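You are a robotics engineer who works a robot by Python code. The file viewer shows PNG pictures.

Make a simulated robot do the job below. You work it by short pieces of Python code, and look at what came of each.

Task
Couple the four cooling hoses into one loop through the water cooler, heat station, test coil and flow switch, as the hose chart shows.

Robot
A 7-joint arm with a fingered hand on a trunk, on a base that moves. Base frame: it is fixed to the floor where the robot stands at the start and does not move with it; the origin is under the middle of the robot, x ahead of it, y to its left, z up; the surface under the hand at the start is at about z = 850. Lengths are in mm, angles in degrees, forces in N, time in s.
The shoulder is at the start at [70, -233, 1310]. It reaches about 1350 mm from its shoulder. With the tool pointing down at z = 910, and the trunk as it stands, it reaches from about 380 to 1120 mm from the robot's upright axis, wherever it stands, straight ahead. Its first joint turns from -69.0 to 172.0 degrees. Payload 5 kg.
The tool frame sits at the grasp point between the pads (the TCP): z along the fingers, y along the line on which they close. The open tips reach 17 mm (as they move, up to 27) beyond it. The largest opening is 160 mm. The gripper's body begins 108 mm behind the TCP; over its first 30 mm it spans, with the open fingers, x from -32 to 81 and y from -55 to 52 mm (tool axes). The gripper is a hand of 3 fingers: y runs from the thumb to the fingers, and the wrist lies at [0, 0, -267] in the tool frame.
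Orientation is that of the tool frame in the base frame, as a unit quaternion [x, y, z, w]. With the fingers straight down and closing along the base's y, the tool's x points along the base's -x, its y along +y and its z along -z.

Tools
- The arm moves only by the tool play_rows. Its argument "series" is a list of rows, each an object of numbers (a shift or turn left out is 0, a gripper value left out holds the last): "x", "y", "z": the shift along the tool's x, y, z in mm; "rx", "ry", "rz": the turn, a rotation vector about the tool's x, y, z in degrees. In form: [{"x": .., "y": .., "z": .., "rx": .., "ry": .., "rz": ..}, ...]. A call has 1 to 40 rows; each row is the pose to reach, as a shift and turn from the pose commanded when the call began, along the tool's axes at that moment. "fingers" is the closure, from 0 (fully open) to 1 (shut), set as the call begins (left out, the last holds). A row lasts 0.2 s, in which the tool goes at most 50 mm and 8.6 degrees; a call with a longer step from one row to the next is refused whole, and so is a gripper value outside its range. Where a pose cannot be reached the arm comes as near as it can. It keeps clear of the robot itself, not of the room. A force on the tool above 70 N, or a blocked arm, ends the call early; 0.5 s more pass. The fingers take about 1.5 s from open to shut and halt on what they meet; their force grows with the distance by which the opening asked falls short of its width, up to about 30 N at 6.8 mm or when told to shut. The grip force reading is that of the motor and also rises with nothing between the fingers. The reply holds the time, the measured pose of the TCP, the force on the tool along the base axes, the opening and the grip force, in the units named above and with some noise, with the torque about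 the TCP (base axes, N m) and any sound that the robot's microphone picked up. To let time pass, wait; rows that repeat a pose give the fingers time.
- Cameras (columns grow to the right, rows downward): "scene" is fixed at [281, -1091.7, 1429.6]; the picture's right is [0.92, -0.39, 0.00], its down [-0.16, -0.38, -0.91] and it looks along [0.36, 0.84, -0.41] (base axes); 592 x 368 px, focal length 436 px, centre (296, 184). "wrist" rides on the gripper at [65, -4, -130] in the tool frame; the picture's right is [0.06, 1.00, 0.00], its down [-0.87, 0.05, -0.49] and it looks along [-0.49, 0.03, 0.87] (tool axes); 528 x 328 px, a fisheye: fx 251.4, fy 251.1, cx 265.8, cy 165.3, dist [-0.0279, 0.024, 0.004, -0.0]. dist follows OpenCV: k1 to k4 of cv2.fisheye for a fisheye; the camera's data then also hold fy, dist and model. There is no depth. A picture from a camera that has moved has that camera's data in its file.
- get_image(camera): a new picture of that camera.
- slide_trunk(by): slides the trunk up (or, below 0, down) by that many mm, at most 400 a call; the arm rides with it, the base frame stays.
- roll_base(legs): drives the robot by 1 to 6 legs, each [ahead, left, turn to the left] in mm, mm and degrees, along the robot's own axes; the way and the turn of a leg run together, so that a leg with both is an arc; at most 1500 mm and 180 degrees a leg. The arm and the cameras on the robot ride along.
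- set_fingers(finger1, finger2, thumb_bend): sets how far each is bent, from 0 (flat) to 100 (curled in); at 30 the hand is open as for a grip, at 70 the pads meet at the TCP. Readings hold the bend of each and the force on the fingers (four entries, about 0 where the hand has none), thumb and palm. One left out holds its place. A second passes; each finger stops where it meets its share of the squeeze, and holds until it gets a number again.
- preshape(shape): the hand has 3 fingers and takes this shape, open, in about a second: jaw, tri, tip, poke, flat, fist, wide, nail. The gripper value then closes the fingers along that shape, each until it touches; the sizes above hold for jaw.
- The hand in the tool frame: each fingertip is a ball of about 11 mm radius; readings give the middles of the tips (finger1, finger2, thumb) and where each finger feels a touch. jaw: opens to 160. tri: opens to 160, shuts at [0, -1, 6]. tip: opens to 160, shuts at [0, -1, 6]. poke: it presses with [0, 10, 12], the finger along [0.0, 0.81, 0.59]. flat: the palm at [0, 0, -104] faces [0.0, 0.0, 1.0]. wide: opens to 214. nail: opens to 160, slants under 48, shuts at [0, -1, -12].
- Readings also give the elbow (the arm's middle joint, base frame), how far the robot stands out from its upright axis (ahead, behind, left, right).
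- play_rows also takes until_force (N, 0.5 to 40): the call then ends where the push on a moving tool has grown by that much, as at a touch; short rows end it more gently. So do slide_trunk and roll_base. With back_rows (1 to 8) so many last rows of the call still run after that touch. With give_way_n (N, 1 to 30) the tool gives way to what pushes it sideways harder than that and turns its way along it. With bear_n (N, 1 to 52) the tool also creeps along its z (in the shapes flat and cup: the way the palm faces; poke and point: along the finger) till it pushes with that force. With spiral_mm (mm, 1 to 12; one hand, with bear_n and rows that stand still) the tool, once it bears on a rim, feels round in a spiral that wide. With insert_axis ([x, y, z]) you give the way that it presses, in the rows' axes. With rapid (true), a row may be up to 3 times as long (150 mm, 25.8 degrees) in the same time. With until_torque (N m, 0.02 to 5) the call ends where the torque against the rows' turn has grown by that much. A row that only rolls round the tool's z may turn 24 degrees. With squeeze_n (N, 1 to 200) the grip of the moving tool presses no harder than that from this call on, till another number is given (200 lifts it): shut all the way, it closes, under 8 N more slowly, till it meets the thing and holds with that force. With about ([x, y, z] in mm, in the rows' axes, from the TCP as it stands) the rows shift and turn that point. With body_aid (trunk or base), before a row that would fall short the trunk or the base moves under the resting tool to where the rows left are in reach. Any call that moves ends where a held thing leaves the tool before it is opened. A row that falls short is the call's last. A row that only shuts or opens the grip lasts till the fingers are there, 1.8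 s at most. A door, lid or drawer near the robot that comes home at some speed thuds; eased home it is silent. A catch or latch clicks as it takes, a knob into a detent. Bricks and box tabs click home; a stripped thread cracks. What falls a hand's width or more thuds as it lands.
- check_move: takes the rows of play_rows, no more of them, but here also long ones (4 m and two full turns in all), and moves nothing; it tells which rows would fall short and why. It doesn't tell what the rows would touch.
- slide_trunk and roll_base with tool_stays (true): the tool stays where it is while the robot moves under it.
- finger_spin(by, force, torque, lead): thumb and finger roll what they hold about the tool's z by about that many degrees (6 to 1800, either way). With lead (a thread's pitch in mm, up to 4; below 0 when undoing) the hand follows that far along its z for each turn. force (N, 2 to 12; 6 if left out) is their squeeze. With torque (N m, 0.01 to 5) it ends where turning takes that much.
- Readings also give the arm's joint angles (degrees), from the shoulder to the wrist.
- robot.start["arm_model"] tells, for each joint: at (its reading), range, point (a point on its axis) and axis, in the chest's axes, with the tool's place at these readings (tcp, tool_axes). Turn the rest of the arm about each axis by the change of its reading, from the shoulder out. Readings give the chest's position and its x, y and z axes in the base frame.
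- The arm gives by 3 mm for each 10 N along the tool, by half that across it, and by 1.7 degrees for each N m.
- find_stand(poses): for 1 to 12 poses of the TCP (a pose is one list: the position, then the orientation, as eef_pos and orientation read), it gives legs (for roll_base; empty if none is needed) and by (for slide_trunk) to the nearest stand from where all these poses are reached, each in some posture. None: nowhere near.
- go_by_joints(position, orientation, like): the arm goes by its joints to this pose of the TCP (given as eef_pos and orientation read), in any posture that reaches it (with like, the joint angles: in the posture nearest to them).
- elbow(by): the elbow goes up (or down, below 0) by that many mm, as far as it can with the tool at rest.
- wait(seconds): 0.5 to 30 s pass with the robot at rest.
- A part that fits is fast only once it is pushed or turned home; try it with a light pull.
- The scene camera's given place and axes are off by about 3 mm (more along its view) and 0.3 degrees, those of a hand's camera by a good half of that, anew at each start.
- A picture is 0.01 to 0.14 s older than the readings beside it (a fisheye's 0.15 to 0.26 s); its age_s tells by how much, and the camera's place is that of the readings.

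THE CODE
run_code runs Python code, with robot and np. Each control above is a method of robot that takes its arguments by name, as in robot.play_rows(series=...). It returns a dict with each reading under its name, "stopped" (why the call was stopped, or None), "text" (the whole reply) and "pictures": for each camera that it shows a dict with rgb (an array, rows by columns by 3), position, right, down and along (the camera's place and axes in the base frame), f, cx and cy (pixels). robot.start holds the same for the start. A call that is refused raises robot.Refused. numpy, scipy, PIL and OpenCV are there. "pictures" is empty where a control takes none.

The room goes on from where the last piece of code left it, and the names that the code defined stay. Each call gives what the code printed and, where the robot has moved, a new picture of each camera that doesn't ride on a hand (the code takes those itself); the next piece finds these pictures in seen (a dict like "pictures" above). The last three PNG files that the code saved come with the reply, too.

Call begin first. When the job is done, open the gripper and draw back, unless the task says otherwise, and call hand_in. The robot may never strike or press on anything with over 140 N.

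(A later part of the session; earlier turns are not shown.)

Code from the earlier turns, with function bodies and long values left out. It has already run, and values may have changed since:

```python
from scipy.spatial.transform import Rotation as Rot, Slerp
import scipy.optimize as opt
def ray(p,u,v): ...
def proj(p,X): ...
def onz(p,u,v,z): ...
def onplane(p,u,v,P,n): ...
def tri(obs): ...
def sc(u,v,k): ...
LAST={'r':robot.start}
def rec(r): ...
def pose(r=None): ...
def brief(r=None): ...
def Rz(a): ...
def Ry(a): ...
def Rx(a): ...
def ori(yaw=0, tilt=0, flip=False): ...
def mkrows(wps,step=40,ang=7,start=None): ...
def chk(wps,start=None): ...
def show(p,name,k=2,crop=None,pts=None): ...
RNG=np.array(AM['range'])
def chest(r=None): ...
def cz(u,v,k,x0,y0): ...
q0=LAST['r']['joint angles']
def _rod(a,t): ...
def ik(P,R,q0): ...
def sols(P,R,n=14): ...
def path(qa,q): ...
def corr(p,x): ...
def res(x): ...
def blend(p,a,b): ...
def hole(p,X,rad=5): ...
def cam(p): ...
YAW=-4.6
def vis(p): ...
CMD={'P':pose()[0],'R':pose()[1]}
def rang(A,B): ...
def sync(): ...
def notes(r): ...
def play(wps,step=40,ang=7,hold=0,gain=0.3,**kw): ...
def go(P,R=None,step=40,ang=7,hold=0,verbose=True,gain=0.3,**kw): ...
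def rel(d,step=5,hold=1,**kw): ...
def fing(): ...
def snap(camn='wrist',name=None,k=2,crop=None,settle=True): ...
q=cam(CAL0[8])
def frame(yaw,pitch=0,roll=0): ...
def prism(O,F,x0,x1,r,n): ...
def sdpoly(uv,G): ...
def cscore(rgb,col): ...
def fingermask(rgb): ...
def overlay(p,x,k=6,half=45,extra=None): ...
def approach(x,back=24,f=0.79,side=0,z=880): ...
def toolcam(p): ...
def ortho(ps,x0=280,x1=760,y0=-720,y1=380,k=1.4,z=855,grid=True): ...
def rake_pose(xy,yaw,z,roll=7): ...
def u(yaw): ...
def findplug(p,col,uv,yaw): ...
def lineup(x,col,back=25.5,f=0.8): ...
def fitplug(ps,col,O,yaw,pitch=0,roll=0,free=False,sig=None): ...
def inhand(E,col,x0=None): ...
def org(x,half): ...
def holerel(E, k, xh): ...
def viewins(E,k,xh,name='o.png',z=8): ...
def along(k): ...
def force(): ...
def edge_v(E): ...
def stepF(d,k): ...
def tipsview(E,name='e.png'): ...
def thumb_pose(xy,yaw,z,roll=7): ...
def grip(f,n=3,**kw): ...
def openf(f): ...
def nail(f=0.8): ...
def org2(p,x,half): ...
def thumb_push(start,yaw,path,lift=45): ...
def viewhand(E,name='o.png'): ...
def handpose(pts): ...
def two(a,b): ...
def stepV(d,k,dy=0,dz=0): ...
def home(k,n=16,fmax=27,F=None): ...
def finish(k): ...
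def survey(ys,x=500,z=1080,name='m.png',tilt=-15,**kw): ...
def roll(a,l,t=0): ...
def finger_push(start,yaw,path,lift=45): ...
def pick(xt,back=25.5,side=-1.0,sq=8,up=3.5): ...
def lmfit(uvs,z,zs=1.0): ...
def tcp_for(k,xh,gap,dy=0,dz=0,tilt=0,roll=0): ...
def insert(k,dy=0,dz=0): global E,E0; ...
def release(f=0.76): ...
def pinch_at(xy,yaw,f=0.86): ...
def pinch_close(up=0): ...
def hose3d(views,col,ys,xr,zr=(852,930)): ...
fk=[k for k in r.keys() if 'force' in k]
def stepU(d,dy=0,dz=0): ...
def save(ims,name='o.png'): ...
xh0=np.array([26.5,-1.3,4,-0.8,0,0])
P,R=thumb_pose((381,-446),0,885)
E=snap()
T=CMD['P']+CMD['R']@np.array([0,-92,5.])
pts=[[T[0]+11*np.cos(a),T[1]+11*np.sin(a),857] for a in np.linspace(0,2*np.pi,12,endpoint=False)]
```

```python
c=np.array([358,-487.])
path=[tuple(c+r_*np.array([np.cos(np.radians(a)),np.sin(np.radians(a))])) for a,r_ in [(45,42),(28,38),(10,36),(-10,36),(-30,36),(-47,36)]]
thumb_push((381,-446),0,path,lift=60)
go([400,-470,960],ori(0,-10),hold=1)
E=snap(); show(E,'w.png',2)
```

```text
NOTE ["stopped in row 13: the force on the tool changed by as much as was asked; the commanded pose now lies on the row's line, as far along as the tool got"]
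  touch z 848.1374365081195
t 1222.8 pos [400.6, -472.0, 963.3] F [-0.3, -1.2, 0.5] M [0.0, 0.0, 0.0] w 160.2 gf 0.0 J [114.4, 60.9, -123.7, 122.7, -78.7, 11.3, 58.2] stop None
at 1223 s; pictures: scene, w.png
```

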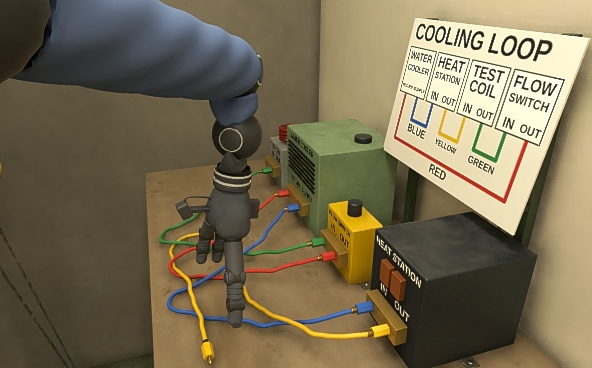

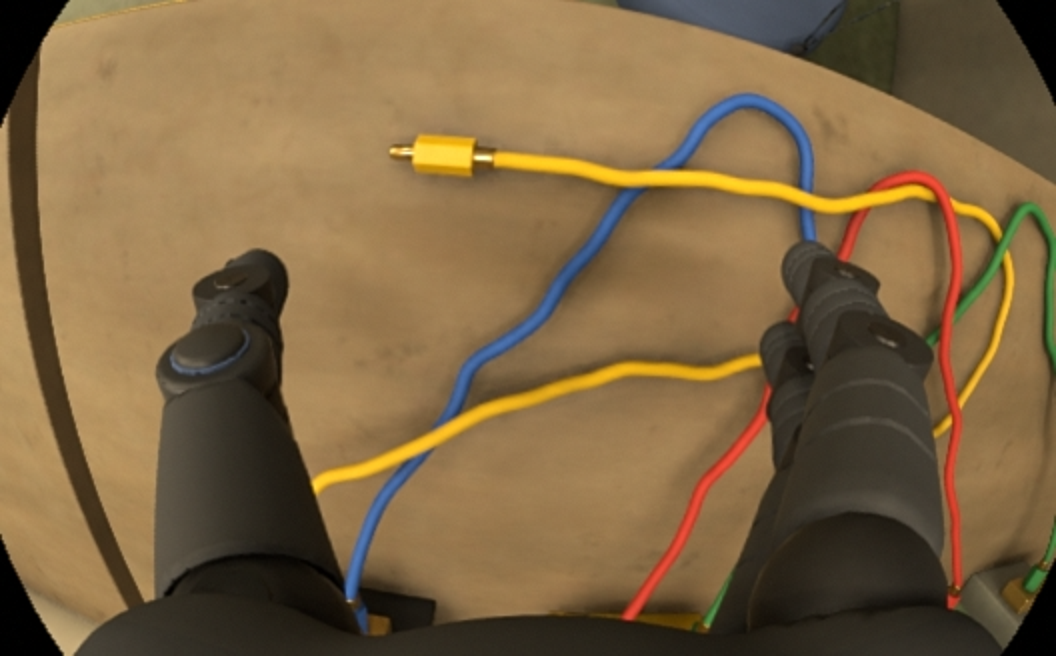

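```python
x=findplug(E,'y',(207,77),-92); print(x)
print(chk([([x[0],x[1]+26,940],ori(x[3])),([x[0],x[1]+26,848],ori(x[3])),([335,-650,880],ori(-92)),([320,-850,900],ori(-92))]))
```

```text
[ 359.17 -527.72  858.    -93.77   -0.      0.02]
every row is in reach
fingertips at the last pose, as now bent (base frame): [[412.0, -837.0, 890.0], [411.0, -867.0, 890.0], [227.0, -846.0, 892.0]]
at 1223 s; pictures: scene
```

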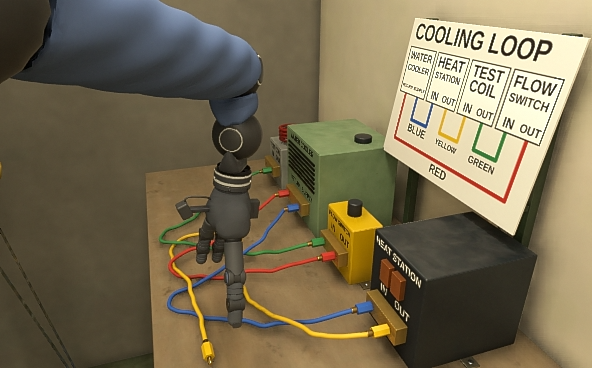

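```python
go([360,-560,1000],ori(-90,20),hold=1)
E2=snap(); show(E2,'w.png',3,None,proj(E2,np.array([[320,y,849] for y in (-700,-750,-800,-850,-900,-950)])))
print(LAST['r']['elbow'])
```

```text
t 1226.5 pos [359.3, -559.3, 999.5] F [0.1, 0.7, 0.3] M [0.0, 0.0, 0.01] w 160.2 gf 0.1 J [130.1, 58.6, -141.2, 134.5, -83.8, -4.5, 157.5] stop None
[169.8, -770.9, 1514.4]
at 1227 s; pictures: scene, w.png
```

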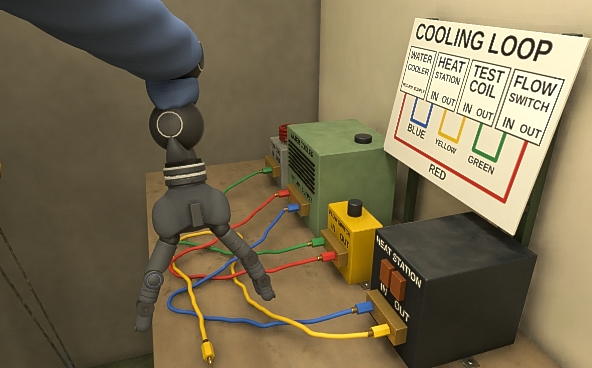

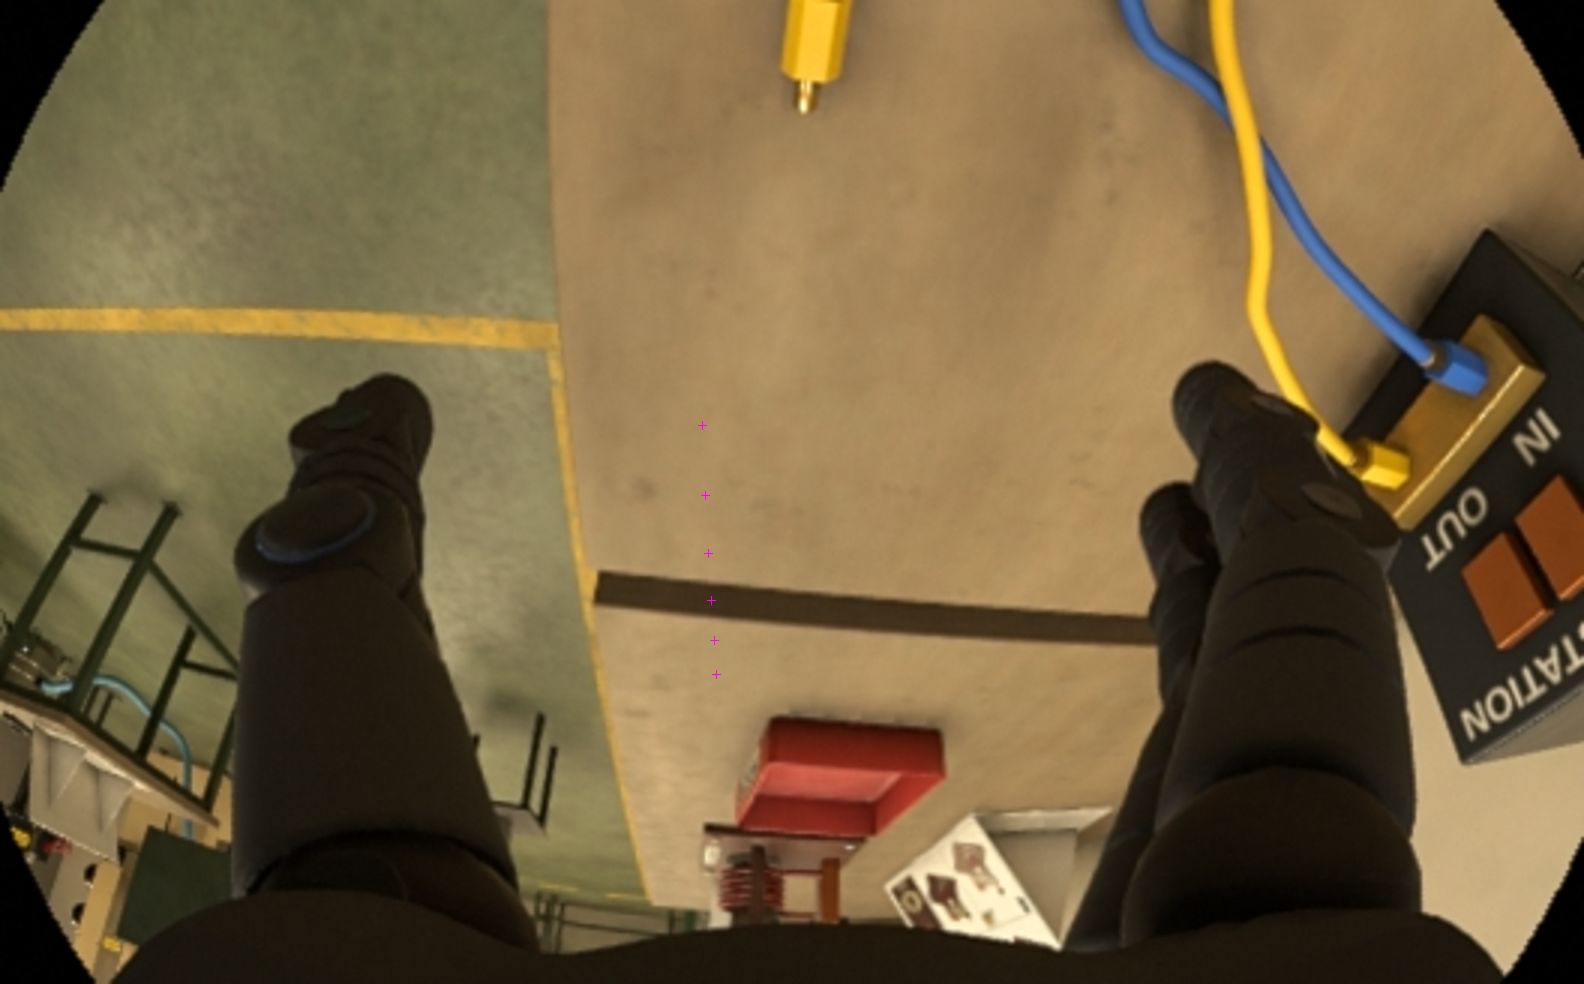

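```python
go([x[0],x[1]+26,950],ori(x[3]),verbose=False)
nail(0.8)
xt=lineup(x,'y',back=26.0); brief()
```

```text
t 1234.4 pos [361.4, -501.8, 890.9] F [0.5, 0.3, -0.7] M [0.0, 0.0, 0.01] w 32.6 gf 0.1 J [110.1, 69.9, -128.1, 129.4, -71.1, -6.7, 149.7] stop None
[ 360.74 -528.47  858.    -93.56   -0.01    0.1 ]
t 1235.7 pos [361.7, -502.1, 873.2] F [0.4, -0.5, -0.5] M [-0.03, 0.04, -0.03] w 32.6 gf 0.1 J [108.1, 69.4, -128.3, 128.4, -69.6, -8.2, 148.9] stop None
rel [ 26.22  -0.44 -14.68   0.15  -0.01  -0.09]
t 1236.2 pos [362.0, -502.1, 873.0] F [0.6, -1.3, 0.4] M [-0.01, -0.02, 0.03] w 32.6 gf 0.1 J [108.1, 69.4, -128.3, 128.4, -69.5, -8.2, 148.8] stop None
at 1236 s; pictures: scene, o.png
```

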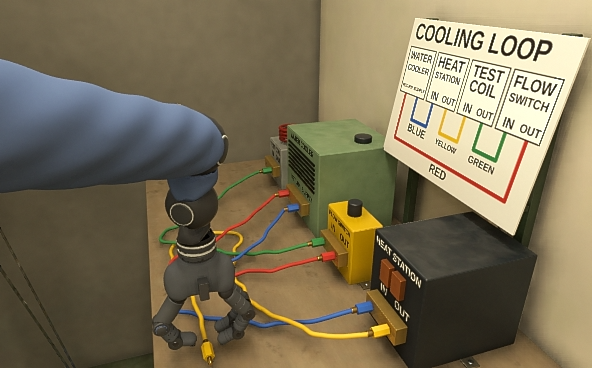

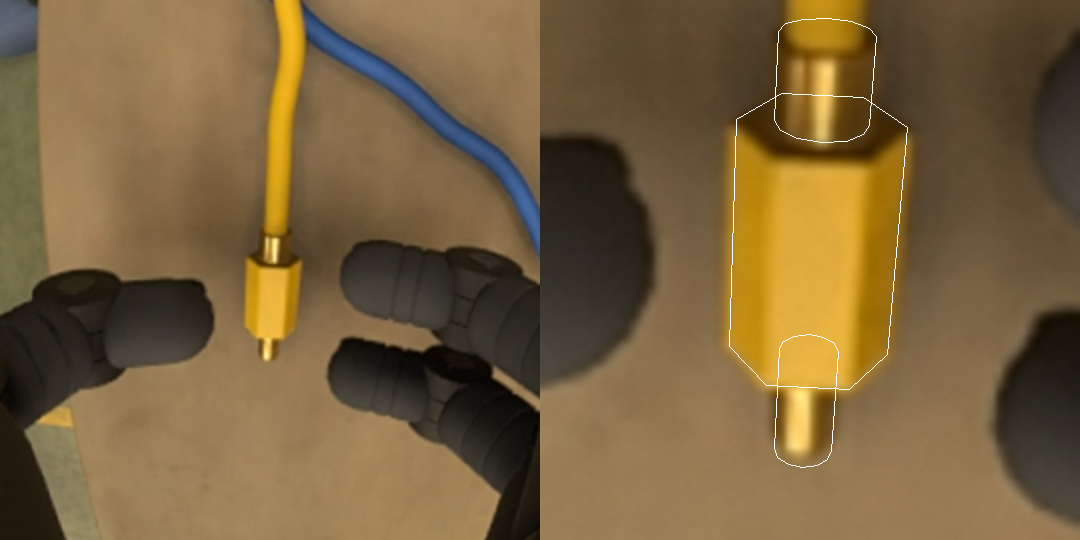

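```python
ok=pick(xt,back=25.2); print(ok)
E=snap(); viewhand(E); brief()
```

```text
NOTE ["stopped in row 10: the force on the tool changed by as much as was asked; the commanded pose now lies on the row's line, as far along as the tool got"]
touch z 848.3
w 11.0 gf 5.1 tips [[14.3, 13.2, -12.3], [-14.8, 16.3, -11.8], [-0.3, -18.6, -14.5]] ff [1.1, 2.4, 0.0, 0.0, 3.4, 0.0] touch [[14.0, 5.3, -9.0], [-15.1, 8.0, -7.2], [0.5, -9.5, -9.4]] F [0.8, 0.6, 1.3]
w 6.4 gf 8.4 tips [[14.9, 12.5, -12.0], [-15.2, 14.6, -11.8], [-0.4, -16.7, -12.7]] ff [3.1, 4.0, 0.0, 0.1, 7.0, 0.0] touch [[13.0, 4.1, -2.7], [-11.0, 7.6, -4.1], [0.0, -8.8, -4.0]] F [0.1, -0.9, -0.9]
w 5.8 gf 21.4 tips [[14.9, 12.5, -12.0], [-15.2, 14.6, -11.8], [-0.2, -16.7, -12.6]] ff [7.7, 9.1, 0.0, 0.0, 17.7, 0.1] touch [[12.5, 3.8, -3.1], [-11.4, 6.9, -3.3], [0.4, -9.3, -4.0]] F [-0.2, -0.4, -0.5]
True
t 1246.0 pos [362.1, -502.7, 871.6] F [0.6, -0.3, -0.1] M [-0.03, -0.03, -0.01] w 5.8 gf 21.6 J [104.5, 70.3, -123.8, 128.1, -71.4, -8.5, 148.5] stop None
at 1246 s; pictures: scene, o.png
```

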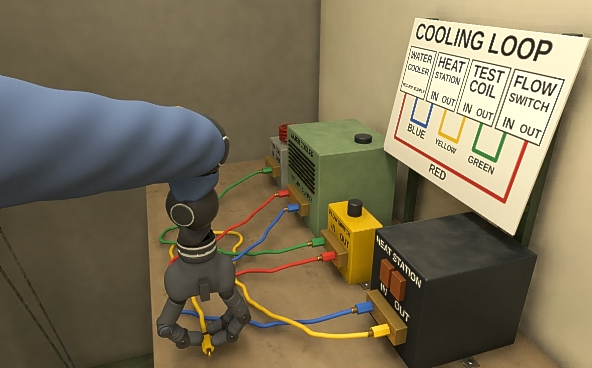

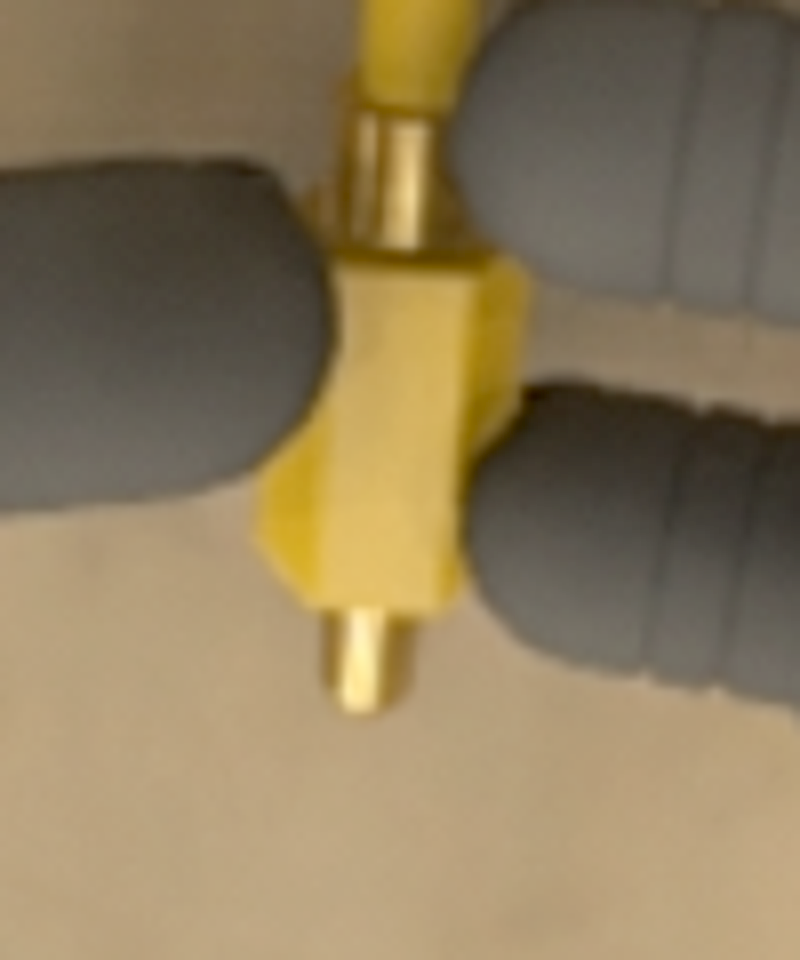

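```python
r=go([335,-700,882],ori(-94),step=8,hold=1,gain=0,until_force=4); fing()
S=snap('scene'); show(S,'s.png',4,(110,160,400,368))
```

```text
t 1254.4 pos [335.1, -701.1, 883.6] F [0.8, 1.3, 0.7] M [-0.01, -0.02, 0.02] w 5.8 gf 22.3 J [104.8, 89.2, -117.8, 116.9, -78.2, -6.2, 120.5] stop None
w 5.8 gf 22.3 tips [[14.9, 12.5, -12.0], [-15.2, 14.6, -11.8], [-0.2, -16.7, -12.6]] ff [8.3, 9.6, 0.0, 0.0, 18.5, 0.0] touch [[12.9, 4.2, -2.6], [-11.6, 7.2, -2.4], [-0.1, -9.2, -3.8]] F [0.8, 1.3, 0.7]
at 1254 s; pictures: scene, s.png
```

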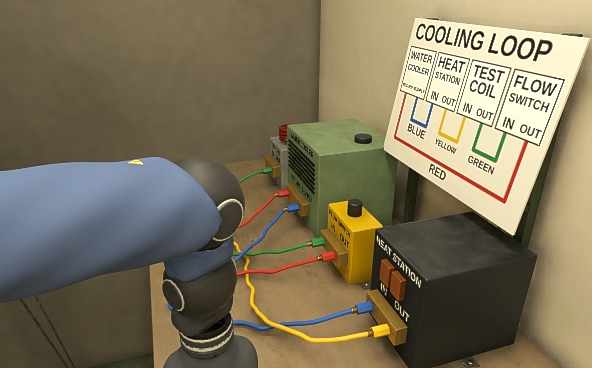

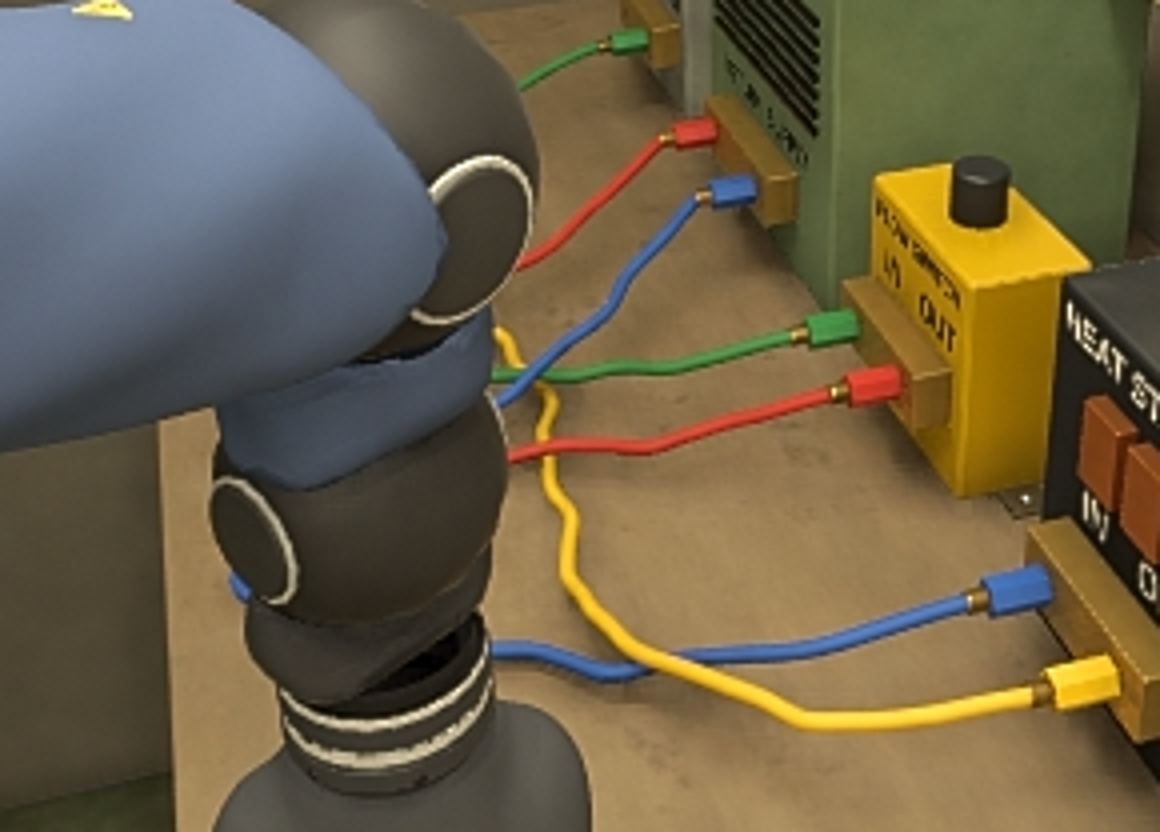

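```python
print(chk([([215,-810,900],ori(-108))]))
r=go([215,-810,900],ori(-108),step=8,hold=1,gain=0,until_force=4); fing(); print(LAST['r']['elbow'])
S=snap('scene'); show(S,'s.png',4,(110,160,400,368))
```

```text
every row is in reach
fingertips at the last pose, as now bent (base frame): [[232.0, -799.0, 911.0], [225.0, -828.0, 911.0], [200.0, -804.0, 912.0]]
t 1261.4 pos [217.2, -811.9, 900.1] F [0.1, 1.3, -0.2] M [-0.03, -0.02, 0.0] w 5.8 gf 21.9 J [102.6, 105.9, -109.0, 115.3, -85.2, -6.1, 117.3] stop None
w 5.8 gf 21.9 tips [[14.9, 12.5, -12.0], [-15.2, 14.6, -11.8], [-0.2, -16.7, -12.6]] ff [8.1, 9.7, 0.0, 0.0, 18.8, 0.1] touch [[13.3, 4.1, -3.5], [-10.6, 7.3, -3.3], [-0.2, -9.6, -4.0]] F [0.1, 1.3, -0.2]
[-203.5, -853.9, 1307.8]
at 1261 s; pictures: scene, s.png
```

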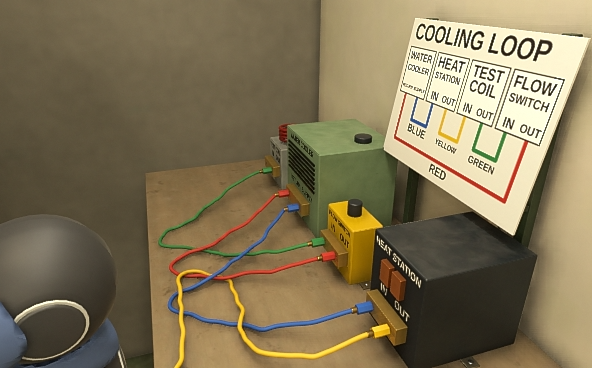

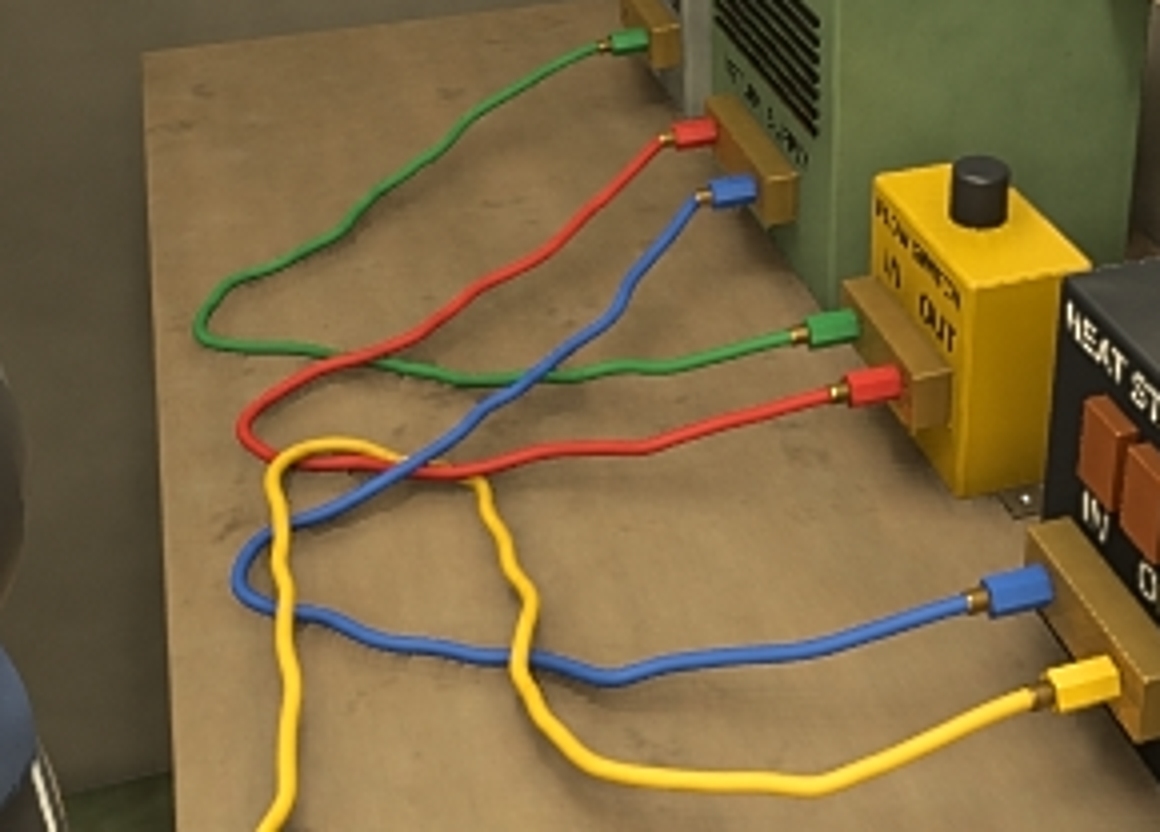

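```python
arc=[([270,-740,1080],ori(-100)),([350,-600,1230],ori(-85)),([400,-420,1300],ori(-60)),([420,-250,1310],ori(-30)),([440,-60,1270],ori(0)),([480,100,1170],ori(20)),([530,190,1050],ori(15)),tcp_for('cIN',xh0,40,dz=30,tilt=0,roll=-8),tcp_for('cIN',xh0,-25,tilt=0,roll=-8)]
print(chk(arc))
A=np.array([420,-300,855]); print([round(np.linalg.norm(np.array(p)-A)) for p,R in arc])
```

```text
would fall short: row 9, 10, 11, 12, 13, 14, 15, 16, 17 (row 9: joint 2, 5 at its end (1 is at the shoulder); short by 14.0 mm and 2.0 degrees; another posture of the arm reaches the last pose; with body_aid the robot looks for a place from which the rows are in reach)
fingertips at the last pose, as now bent (base frame): [[673.0, 171.0, 911.0], [703.0, 171.0, 911.0], [686.0, 141.0, 915.0]]
[516, 485, 461, 458, 480, 513, 539, 510, 531]
at 1261 s; pictures: scene
```

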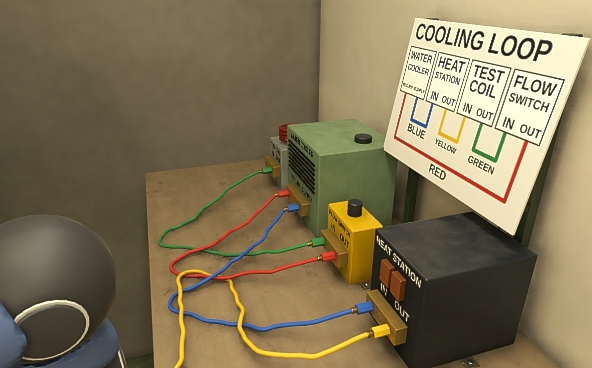

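```python
r=go([300,-690,990],ori(-98),step=12,gain=0,until_force=4)
r=rec(robot.slide_trunk(by=200,until_force=4)); sync(); brief(); fing()
arc=[([370,-560,1280],ori(-80)),([400,-420,1330],ori(-60)),([420,-250,1340],ori(-30)),([440,-60,1290],ori(0)),([480,100,1180],ori(20)),([530,190,1050],ori(15)),tcp_for('cIN',xh0,40,dz=30,tilt=0,roll=-8),tcp_for('cIN',xh0,-25,tilt=0,roll=-8)]
for n in range(1,len(arc)+1): print(n,chk(arc[:n]).split('\n')[0][:200])
```

```text
t 1268.8 pos [299.9, -690.4, 989.6] F [0.3, -0.9, 0.6] M [-0.02, 0.04, -0.01] w 5.4 gf 21.6 J [32.0, 96.4, -34.8, 124.8, -84.8, 2.5, 128.9] stop None
t 1281.8 pos [300.4, -691.9, 1189.8] F [0.1, 1.2, -1.1] M [-0.06, 0.0, -0.01] w 5.1 gf 21.9 J [30.7, 96.5, -33.6, 125.0, -84.7, 2.7, 129.2] stop None
w 5.1 gf 21.9 tips [[15.0, 11.4, -12.1], [-15.2, 13.6, -11.2], [0.0, -16.9, -12.0]] ff [8.8, 10.5, 0.0, 0.1, 21.0, 0.1] touch [[12.6, 4.4, -3.6], [-11.1, 7.2, -4.1], [0.1, -8.7, -3.3]] F [0.1, 1.2, -1.1]
1 every row is in reach
2 every row is in reach
3 every row is in reach
4 would fall short: row 7, 8 (row 7: joint 1, 2 at its end (1 is at the shoulder); short by 6.0 mm and 1.0 degrees; another posture of the arm reaches the last pose; with body_aid the robot looks for a 
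5 would fall short: row 7, 8, 9, 10 (row 7: joint 1, 2 at its end (1 is at the shoulder); short by 6.0 mm and 1.0 degrees; another posture of the arm reaches the last pose; with body_aid the robot looks
6 would fall short: row 7, 8, 9, 10, 11, 12 (row 7: joint 1, 2 at its end (1 is at the shoulder); short by 6.0 mm and 1.0 degrees; another posture of the arm reaches the last pose; with body_aid the rob
7 would fall short: row 7, 8, 9, 10, 11, 12, 13, 14 (row 7: joint 1, 2 at its end (1 is at the shoulder); short by 6.0 mm and 1.0 degrees; another posture of the arm reaches the last pose; with body_aid
8 would fall short: row 7, 8, 9, 10, 11, 12, 13, 14, 15 (row 7: joint 1, 2 at its end (1 is at the shoulder); short by 6.0 mm and 1.0 degrees; another posture of the arm reaches the last pose; with body
at 1282 s; pictures: scene
```

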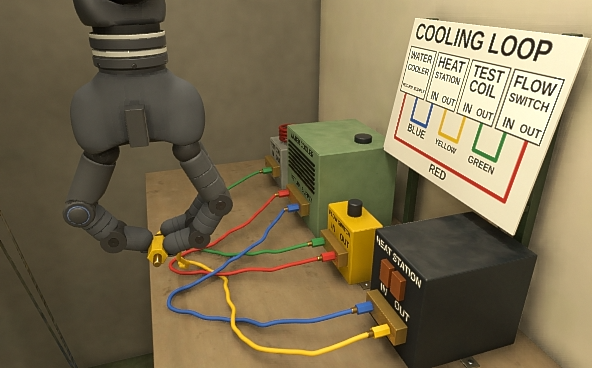

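```python
am=robot.start['arm_model']; print(am if len(str(am))<2500 else str(am)[:2500])
r=LAST['r']; print(r['chest position'],r['chest axes'],r['joint angles'],r['eef_pos'],r['trunk travel left (down, up)'])
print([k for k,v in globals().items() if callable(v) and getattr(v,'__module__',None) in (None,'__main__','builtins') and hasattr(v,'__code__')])
```

```text
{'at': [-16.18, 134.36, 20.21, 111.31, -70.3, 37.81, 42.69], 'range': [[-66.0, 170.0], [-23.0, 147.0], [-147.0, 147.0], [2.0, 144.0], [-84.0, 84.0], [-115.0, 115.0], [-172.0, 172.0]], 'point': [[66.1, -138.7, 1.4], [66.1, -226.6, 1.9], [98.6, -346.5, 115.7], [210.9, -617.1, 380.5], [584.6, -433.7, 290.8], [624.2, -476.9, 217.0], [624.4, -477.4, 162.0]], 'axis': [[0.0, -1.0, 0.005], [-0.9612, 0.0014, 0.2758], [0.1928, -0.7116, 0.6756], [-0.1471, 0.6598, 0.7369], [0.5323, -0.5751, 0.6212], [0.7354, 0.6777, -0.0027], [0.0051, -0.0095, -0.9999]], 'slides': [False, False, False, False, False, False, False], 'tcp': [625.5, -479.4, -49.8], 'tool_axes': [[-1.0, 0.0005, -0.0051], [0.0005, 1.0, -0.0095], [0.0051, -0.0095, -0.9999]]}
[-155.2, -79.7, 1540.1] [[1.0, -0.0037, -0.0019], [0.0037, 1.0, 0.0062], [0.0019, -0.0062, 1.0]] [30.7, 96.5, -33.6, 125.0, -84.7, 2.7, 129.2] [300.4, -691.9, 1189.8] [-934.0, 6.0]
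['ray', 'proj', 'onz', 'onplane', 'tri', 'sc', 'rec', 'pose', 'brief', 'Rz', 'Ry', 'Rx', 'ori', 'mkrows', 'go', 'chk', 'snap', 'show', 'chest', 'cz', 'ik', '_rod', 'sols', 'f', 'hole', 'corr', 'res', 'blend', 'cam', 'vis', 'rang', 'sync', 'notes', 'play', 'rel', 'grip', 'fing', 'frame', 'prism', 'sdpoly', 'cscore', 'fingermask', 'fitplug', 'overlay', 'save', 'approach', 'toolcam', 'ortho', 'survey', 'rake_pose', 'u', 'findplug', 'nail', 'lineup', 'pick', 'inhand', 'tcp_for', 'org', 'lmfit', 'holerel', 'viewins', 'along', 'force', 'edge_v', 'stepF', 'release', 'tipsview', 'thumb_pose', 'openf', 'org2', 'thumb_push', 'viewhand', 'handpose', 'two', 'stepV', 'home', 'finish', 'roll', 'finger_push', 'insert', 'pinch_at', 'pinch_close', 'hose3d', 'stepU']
at 1282 s; pictures: none, as the robot has not moved
```

```python
q0=np.array(LAST['r']['joint angles']); print(fk(q0)[0],CMD['P'])
for P_,R_ in [(CMD['P'],CMD['R']),([370,-580,1250],ori(-82)),([400,-480,1270],ori(-70))]:
    q,e,ea=ik(np.array(P_,float),R_,np.array([110,80,-118,128,-78,0,130.]))
    tr=np.array([fk(q0+(q-q0)*t)[0] for t in np.linspace(0,1,9)])
    print(np.round(q),round(e,1),round(ea,1),'dist to anchor',np.round(np.linalg.norm(tr-A,axis=1)),'z',np.round(tr[:,2]),'x',np.round(tr[:,0]))
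q=np.array([110,70,-118,128,-78,0,130.])
for P_,R_ in arc:
    q,e,ea=ik(np.array(P_,float),R_,q); print(np.round(P_),np.round(q),round(e,1),round(ea,1))
```

```text
Traceback (most recent call last):
  File "code166", line 1, in <module>
    q0=np.array(LAST['r']['joint angles']); print(fk(q0)[0],CMD['P'])
                                                  ~~^^^^
TypeError: 'list' object is not callable
at 1282 s; pictures: none, as the robot has not moved
```

```python
def fk(q):
    p=np.array(am['tcp'],float); Rm=np.array(am['tool_axes'],float).T
    for i in range(6,-1,-1):
        a=np.array(am['axis'][i],float); a/=np.linalg.norm(a); c=np.array(am['point'][i],float)
        Q=_rod(a,np.radians(q[i]-am['at'][i])); p=c+Q@(p-c); Rm=Q@Rm
    c,C=chest(); return c+C@p,C@Rm
q0=np.array(LAST['r']['joint angles']); print(fk(q0)[0],CMD['P'],rang(fk(q0)[1],CMD['R']))
for P_,R_ in [(CMD['P'],CMD['R']),([370,-580,1250],ori(-82)),([400,-480,1270],ori(-70))]:
    q,e,ea=ik(np.array(P_,float),R_,np.array([110,80,-118,128,-78,0,130.]))
    tr=np.array([fk(q0+(q-q0)*t)[0] for t in np.linspace(0,1,9)])
    print(np.round(q),round(e,1),round(ea,1),'dist to anchor',np.round(np.linalg.norm(tr-A,axis=1)),'z',np.round(tr[:,2]),'x',np.round(tr[:,0]))
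q=np.array([110,70,-118,128,-78,0,130.])
for P_,R_ in arc:
    q,e,ea=ik(np.array(P_,float),R_,q); print(np.round(P_),np.round(q),round(e,1),round(ea,1))
```

```text
[ 296.86 -685.94 1194.18] [ 300.4 -691.9 1189.8] 0.16143625695044098
[ -4. 117. -20. 125. -55.   9. 132.] 0.0 0.0 dist to anchor [528. 533. 537. 540. 542. 542. 541. 536. 529.] z [1194. 1192. 1191. 1191. 1192. 1192. 1192. 1192. 1190.] x [297. 292. 288. 286. 286. 287. 290. 295. 300.]
[ 141.   75. -140.  127.  -83.    9.  128.] 0.0 0.0 dist to anchor [528. 498. 467. 443. 428. 424. 434. 455. 487.] z [1194. 1180. 1171. 1170. 1175. 1186. 1203. 1224. 1250.] x [297. 303. 314. 329. 343. 355. 365. 370. 370.]
[ 136.   63. -135.  129.  -76.   13.  130.] 0.0 0.0 dist to anchor [528. 476. 428. 393. 375. 374. 387. 414. 453.] z [1194. 1173. 1164. 1164. 1174. 1190. 1211. 1237. 1270.] x [297. 311. 331. 351. 369. 382. 392. 398. 400.]
[ 370 -560 1280] [ 145.   72. -141.  128.  -83.   13.  129.] 0.0 0.0
[ 400 -420 1330] [ 141.   55. -134.  131.  -73.   20.  128.] 0.0 0.0
[ 420 -250 1340] [ 135.   37. -125.  130.  -64.   23.  117.] 0.0 0.0
[ 440  -60 1290] [ 126.   17. -120.  121.  -57.   21.  101.] 0.0 0.0
[ 480  100 1180] [ 113.    0. -118.  104.  -58.   16.   82.] 0.0 0.0
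[ 530  190 1050] [  97.   -9. -117.   83.  -63.   10.   77.] 0.0 0.0
[624. 160. 936.] [  85.  -15. -121.   56.  -70.   11.   78.] 0.0 0.0
[689. 155. 906.] [  79.  -21. -123.   33.  -72.   14.   63.] 0.0 0.0
at 1282 s; pictures: none, as the robot has not moved
```

```python
Rt=ori(-80)
r=rec(robot.go_by_joints(position=[380,-560,1255],orientation=list(Rot.from_matrix(Rt).as_quat()),like=[133,72,-133,127,-78,6,128])); sync(); brief(); fing(); print(notes(r))
arc=[([400,-420,1330],ori(-60)),([420,-250,1340],ori(-30)),([440,-60,1290],ori(0)),([480,100,1180],ori(20)),([530,190,1050],ori(15))]
for n in range(1,len(arc)+1): print(n,chk(arc[:n]).split('\n')[0][:200])
```

```text
Traceback (most recent call last):
  File "code168", line 2, in <module>
    r=rec(robot.go_by_joints(position=[380,-560,1255],orientation=list(Rot.from_matrix(Rt).as_quat()),like=[133,72,-133,127,-78,6,128])); sync(); brief(); fing(); print(notes(r))
          ~~~~~~~~~~~~~~~~~~^^^^^^^^^^^^^^^^^^^^^^^^^^^^^^^^^^^^^^^^^^^^^^^^^^^^^^^^^^^^^^^^^^^^^^^^^^^^^^^^^^^^^^^^^^^^^^^^^^^^^^^^^^^
Refused: it found no way there; nothing moved
at 1282 s; pictures: scene
```

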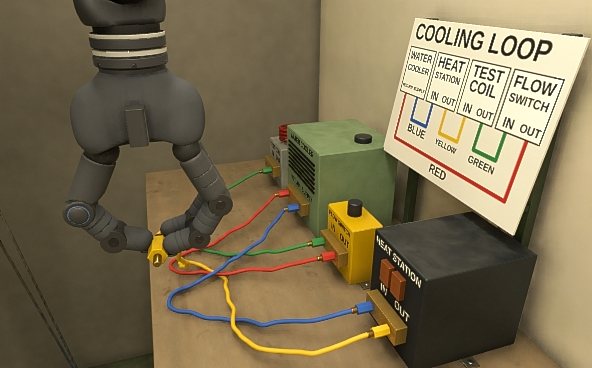

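```python
def ikn(P,R,q0,w=0.02):
    def res(q):
        p,Rm=fk(q)
        return np.r_[(P-p)/2,np.degrees(Rot.from_matrix(R@Rm.T).as_rotvec()),w*(q-q0)*[1,.1,1,.1,.1,.1,.1]]
    s=opt.least_squares(res,np.clip(q0,RNG[:,0]+1,RNG[:,1]-1),bounds=(RNG[:,0],RNG[:,1]),max_nfev=80)
    p,Rm=fk(s.x); return s.x,np.linalg.norm(P-p)
done=False
for P_,yaw in [([400,-500,1200],-70),([420,-450,1250],-60),([380,-560,1150],-80),([450,-400,1200],-50)]:
    Rt=ori(yaw); q,e=ikn(np.array(P_,float),Rt,np.array([112,62,-118,128,-72,0,125.]))
    tr=np.array([fk(q0+(q-q0)*t)[0] for t in np.linspace(0,1,9)])
    print(P_,np.round(q),round(e,1),np.round(np.linalg.norm(tr-A,axis=1)),np.round(tr[:,2]))
    try:
        r=rec(robot.go_by_joints(position=[float(v) for v in P_],orientation=[float(v) for v in Rot.from_matrix(Rt).as_quat()],like=[float(v) for v in q])); sync(); brief(); fing(); print(notes(r)); done=True; break
    except robot.Refused as e: print('refused',e)
```

```text
[400, -500, 1200] [ 114.   69. -117.  127.  -82.    4.  126.] 0.0 [528. 489. 451. 418. 393. 378. 374. 381. 399.] [1194. 1174. 1160. 1153. 1152. 1157. 1167. 1181. 1200.]
refused it found no way there; nothing moved
[420, -450, 1250] [ 117.   63. -114.  127.  -83.    9.  122.] 0.0 [528. 482. 439. 405. 382. 374. 379. 396. 423.] [1194. 1175. 1165. 1164. 1170. 1183. 1200. 1223. 1250.]
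refused it found no way there; nothing moved
[380, -560, 1150] [ 111.   76. -119.  125.  -80.   -1.  127.] 0.0 [528. 498. 467. 438. 414. 396. 386. 386. 395.] [1194. 1173. 1156. 1144. 1136. 1133. 1134. 1140. 1150.]
refused it found no way there; nothing moved
[450, -400, 1200] [ 113.   56. -117.  125.  -76.    6.  116.] 0.0 [528. 469. 413. 367. 336. 321. 322. 336. 360.] [1194. 1165. 1147. 1139. 1139. 1147. 1159. 1177. 1200.]
refused it found no way there; nothing moved
at 1282 s; pictures: scene
```

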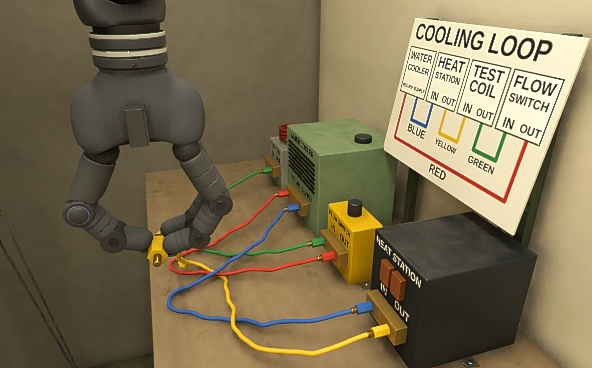

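```python
print(chk([([400,-500,1250],ori(-70))]))
r=go([400,-500,1250],ori(-70),step=14,ang=4,gain=0); fing(); print(LAST['r']['elbow'])
def elb(q):
    p=np.array(am['point'][3],float)
    for i in range(2,-1,-1):
        a=np.array(am['axis'][i],float); a/=np.linalg.norm(a); c=np.array(am['point'][i],float)
        p=c+_rod(a,np.radians(q[i]-am['at'][i]))@(p-c)
    c,C=chest(); return c+C@p
q0=np.array(LAST['r']['joint angles']); P0,R0=fk(q0); q=q0.copy()
for j1 in range(int(q0[0]),150,15):
    qq=q.copy(); qq[2]-=j1-qq[0]; qq[0]=j1
    q,e=ikn(P0,R0,qq,w=0.1); print(np.round(q),round(e,1),np.round(elb(q)))
```

```text
every row is in reach
fingertips at the last pose, as now bent (base frame): [[405.0, -481.0, 1263.0], [418.0, -508.0, 1262.0], [384.0, -505.0, 1263.0]]
t 1286.0 pos [401.1, -500.1, 1252.1] F [0.7, -0.1, -0.4] M [-0.04, -0.08, 0.03] w 4.6 gf 22.4 J [-30.4, 126.2, 20.2, 129.7, -58.3, 13.6, 129.5] stop None
w 4.6 gf 22.4 tips [[15.2, 12.4, -11.4], [-15.2, 13.6, -11.2], [0.0, -16.9, -12.0]] ff [9.5, 11.3, 0.1, 0.0, 23.0, 0.1] touch [[12.6, 4.3, -2.1], [-11.2, 7.2, -4.2], [1.8, -9.7, -2.5]] F [0.7, -0.1, -0.4]
[114.8, -747.4, 1821.6]
[-30. 127.  20. 130. -58.  14. 130.] 0.0 [ 114. -749. 1823.]
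[-26. 141.   4. 130. -38.  16. 132.] 0.1 [ 134. -656. 1923.]
[-25. 147.  -1. 130. -30.  17. 133.] 0.2 [ 145. -612. 1953.]
[-25. 147.  -2. 131. -29.  16. 133.] 0.4 [ 144. -613. 1953.]
[-25. 147.  -2. 131. -29.  16. 133.] 0.6 [ 143. -613. 1954.]
[-25. 147.  -2. 131. -29.  16. 133.] 0.7 [ 142. -613. 1954.]
[ 121.   70. -117.  129.  -84.    9.  127.] 1.0 [ 109. -822. 1643.]
[ 121.   70. -117.  129.  -84.    9.  127.] 1.0 [ 109. -823. 1642.]
[ 121.   70. -118.  129.  -84.    9.  127.] 0.6 [ 111. -821. 1646.]
[ 122.   69. -118.  129.  -84.    9.  127.] 0.3 [ 113. -820. 1649.]
[ 122.   69. -119.  129.  -84.    9.  127.] 0.0 [ 115. -819. 1651.]
[ 133.   66. -133.  129.  -78.   10.  128.] 0.0 [ 112. -808. 1696.]
at 1286 s; pictures: scene
```

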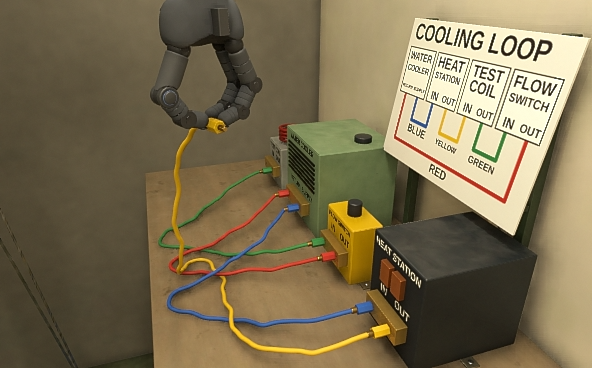

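```python
done=False
for P_,yaw in [([410,-460,1280],-60),([420,-380,1290],-50),([430,-300,1290],-35)]:
    Rt=ori(yaw); q,e=ikn(np.array(P_,float),Rt,np.array([130,55,-128,128,-72,10,120.]))
    tr=np.array([fk(q0+(q-q0)*t)[0] for t in np.linspace(0,1,9)])
    print(P_,np.round(q),round(e,1),'d',np.round(np.linalg.norm(tr-A,axis=1)),'z',np.round(tr[:,2]),'y',np.round(tr[:,1]),'x',np.round(tr[:,0]))
```

```text
[410, -460, 1280] [ 131.   62. -128.  129.  -78.   13.  122.] 0.0 d [448. 514. 522. 484. 426. 383. 372. 394. 454.] z [1257. 1276. 1258. 1223. 1196. 1190. 1202. 1230. 1280.] y [-497. -588. -619. -596. -539. -473. -427. -419. -460.] x [398. 361. 326. 316. 329. 352. 374. 394. 410.]
[420, -380, 1290] [ 131.   53. -128.  130.  -72.   16.  122.] 0.0 d [448. 504. 497. 446. 387. 357. 362. 387. 442.] z [1257. 1270. 1247. 1213. 1194. 1196. 1213. 1241. 1290.] y [-497. -579. -594. -550. -472. -391. -336. -330. -380.] x [398. 361. 332. 331. 349. 370. 386. 401. 420.]
[430, -300, 1290] [ 130.   42. -128.  130.  -65.   17.  116.] 0.0 d [448. 494. 474. 413. 359. 351. 373. 395. 435.] z [1257. 1264. 1236. 1204. 1193. 1204. 1223. 1245. 1290.] y [-497. -571. -571. -508. -410. -312. -248. -242. -300.] x [398. 363. 341. 348. 370. 387. 394. 404. 430.]
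at 1286 s; pictures: none, as the robot has not moved
```

```python
done=False
for P_,yaw in [([420,-380,1220],-50),([430,-300,1220],-35),([410,-460,1210],-60),([450,-200,1200],-20)]:
    Rt=ori(yaw); q,e=ikn(np.array(P_,float),Rt,np.array([125,50,-124,128,-70,10,120.]))
    tr=np.array([fk(q0+(q-q0)*t)[0] for t in np.linspace(0,1,9)])
    print(P_,np.round(q),round(e,1),'d',np.round(np.linalg.norm(tr-A,axis=1)),'z',np.round(tr[:,2]))
    try:
        r=rec(robot.go_by_joints(position=[float(v) for v in P_],orientation=[float(v) for v in Rot.from_matrix(Rt).as_quat()],like=[float(v) for v in q])); sync(); brief(); fing(); print(notes(r)); done=True; break
    except robot.Refused as e: print('refused',e)
```

```text
[420, -380, 1220] [ 122.   53. -126.  130.  -71.    8.  122.] 0.0 d [448. 499. 492. 437. 369. 323. 313. 328. 374.] z [1257. 1263. 1234. 1192. 1163. 1154. 1162. 1180. 1220.]
refused it found no way there; nothing moved
[430, -300, 1220] [ 121.   43. -126.  129.  -65.    9.  116.] 0.0 d [448. 490. 468. 402. 334. 307. 318. 334. 365.] z [1257. 1257. 1222. 1181. 1158. 1158. 1169. 1184. 1220.]
refused it found no way there; nothing moved
[410, -460, 1210] [ 122.   63. -126.  128.  -75.    6.  121.] 0.0 d [448. 509. 516. 477. 414. 358. 332. 341. 390.] z [1257. 1269. 1245. 1204. 1169. 1151. 1153. 1171. 1210.]
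refused it found no way there; nothing moved
[450, -200, 1200] [ 120.   30. -127.  125.  -58.    9.  109.] 0.0 d [448. 480. 442. 361. 300. 309. 345. 357. 360.] z [1257. 1249. 1206. 1164. 1148. 1156. 1167. 1173. 1200.]
refused it found no way there; nothing moved
at 1286 s; pictures: scene
```

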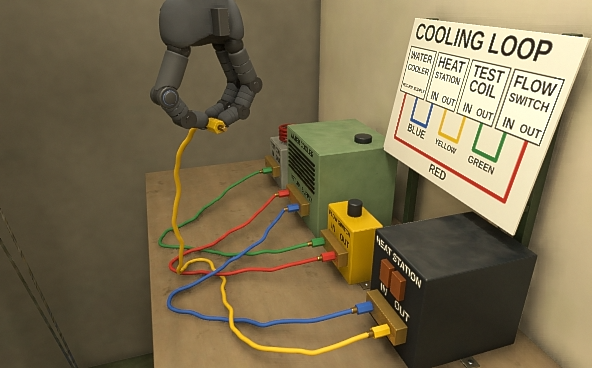

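```python
q0=np.array(LAST['r']['joint angles']); b=np.array([*LAST['r']['robot x, y, heading'][:2],0.])
tg=[([470,130,1150],ori(10)),([540,200,1050],ori(10)),tcp_for('cIN',xh0,25,tilt=0,roll=-8),tcp_for('cIN',xh0,-14,tilt=0,roll=-8)]
for th,ah in [(25,0),(35,0),(35,80),(45,0),(45,80)]:
  for dz in (-200,):
    q=q0.copy(); out=[]
    for P_,R_ in tg:
        Pp=b+Rz(-th)@(np.array(P_,float)-b-[ah,0,0])-[0,0,dz]
        q,e=ikn(Pp,Rz(-th)@R_,q,w=0.01); out.append((np.round(q).astype(int).tolist(),round(e,1)))
    print(th,ah,dz); [print('   ',o) for o in out]
```

```text
25 0 -200
    ([-66, 147, 80, 118, -81, 19, 99], np.float64(1.5))
    ([-66, 147, 63, 111, -56, 11, 94], np.float64(11.3))
    ([-66, 147, 42, 106, -33, 6, 99], np.float64(30.9))
    ([-66, 147, 41, 103, -32, 7, 97], np.float64(32.7))
35 0 -200
    ([-40, 147, 44, 124, -56, 26, 107], np.float64(0.0))
    ([-60, 147, 55, 110, -65, 17, 98], np.float64(0.0))
    ([-66, 147, 41, 101, -52, 13, 102], np.float64(6.5))
    ([-66, 147, 39, 97, -50, 15, 99], np.float64(7.1))
35 80 -200
    ([-42, 147, 52, 132, -58, 24, 117], np.float64(0.0))
    ([-63, 147, 63, 119, -69, 14, 108], np.float64(0.0))
    ([-66, 147, 44, 109, -53, 10, 110], np.float64(5.9))
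    ([-66, 147, 42, 105, -53, 12, 106], np.float64(5.6))
45 0 -200
    ([-26, 146, 23, 130, -45, 26, 110], np.float64(0.0))
    ([-43, 147, 27, 118, -45, 20, 106], np.float64(0.0))
    ([-58, 147, 24, 103, -47, 19, 108], np.float64(0.0))
    ([-59, 146, 23, 98, -48, 21, 104], np.float64(0.0))
45 80 -200
    ([-25, 147, 29, 137, -44, 24, 120], np.float64(0.0))
    ([-43, 147, 33, 125, -47, 17, 114], np.float64(0.0))
    ([-58, 147, 27, 112, -48, 14, 116], np.float64(0.0))
    ([-58, 146, 27, 108, -49, 16, 111], np.float64(0.0))
at 1286 s; pictures: none, as the robot has not moved
```

```python
S=snap('scene'); print('wall foot',onz(S,140,357,0),onz(S,133,359,0))
for th,ah in [(55,0),(60,0),(65,0)]:
  for dz in (-200,-100):
    q=np.array([-20,130,10,120,-60,20,110.]); out=[]
    for P_,R_ in tg:
        Pp=b+Rz(-th)@(np.array(P_,float)-b-[ah,0,0])-[0,0,dz]
        q,e,ea=ik(Pp,Rz(-th)@R_,q); el=b+Rz(th)@(elb(q)-b)+[0,0,dz]; out.append((np.round(q).astype(int).tolist(),round(float(e),1),np.round(el).tolist()))
    print(th,ah,dz); [print('   ',o) for o in out]
```

```text
wall foot [214.01 439.68   0.  ] [185.86 439.81   0.  ]
55 0 -200
    ([-19, 127, 23, 134, -63, 23, 108], 0.0, [520.0, -273.0, 1664.0])
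    ([-40, 128, 29, 122, -61, 15, 103], 0.0, [576.0, -186.0, 1599.0])
    ([-53, 132, 20, 108, -53, 14, 106], 0.0, [600.0, -113.0, 1545.0])
    ([-53, 132, 19, 103, -53, 16, 102], 0.0, [601.0, -112.0, 1543.0])
55 0 -100
    ([-32, 125, 23, 135, -60, 12, 109], 0.0, [564.0, -240.0, 1707.0])
    ([-49, 129, 26, 121, -53, 7, 103], 0.0, [595.0, -143.0, 1660.0])
    ([-62, 137, 15, 104, -41, 11, 109], 0.0, [604.0, -43.0, 1609.0])
    ([-62, 137, 14, 100, -40, 14, 106], 0.0, [605.0, -44.0, 1606.0])
60 0 -200
    ([-9, 126, 11, 136, -62, 23, 108], 0.0, [516.0, -272.0, 1669.0])
    ([-31, 124, 18, 124, -60, 15, 103], 0.0, [576.0, -182.0, 1606.0])
    ([-47, 126, 14, 110, -54, 13, 106], 0.0, [607.0, -114.0, 1544.0])
    ([-48, 126, 13, 105, -54, 15, 102], 0.0, [608.0, -114.0, 1542.0])
60 0 -100
    ([-21, 122, 11, 137, -59, 11, 109], 0.0, [562.0, -236.0, 1714.0])
    ([-43, 124, 19, 123, -54, 6, 103], 0.0, [602.0, -145.0, 1656.0])
    ([-58, 132, 10, 106, -40, 10, 109], 0.0, [612.0, -39.0, 1612.0])
    ([-58, 131, 9, 102, -40, 13, 105], 0.0, [613.0, -40.0, 1609.0])
65 0 -200
    ([2, 126, -2, 138, -62, 23, 108], 0.0, [511.0, -272.0, 1670.0])
    ([-20, 122, 6, 126, -58, 14, 103], 0.0, [573.0, -178.0, 1614.0])
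    ([-39, 121, 5, 112, -55, 11, 105], 0.0, [612.0, -115.0, 1543.0])
    ([-40, 121, 4, 107, -54, 13, 101], 0.0, [612.0, -115.0, 1541.0])
65 0 -100
    ([-9, 121, -3, 139, -59, 11, 108], 0.0, [558.0, -234.0, 1720.0])
    ([-33, 119, 9, 125, -55, 5, 102], 0.0, [606.0, -146.0, 1653.0])
    ([-53, 124, 5, 108, -43, 8, 107], 0.0, [622.0, -46.0, 1606.0])
    ([-53, 124, 4, 103, -42, 11, 104], 0.0, [623.0, -49.0, 1603.0])
at 1286 s; pictures: none, as the robot has not moved
```

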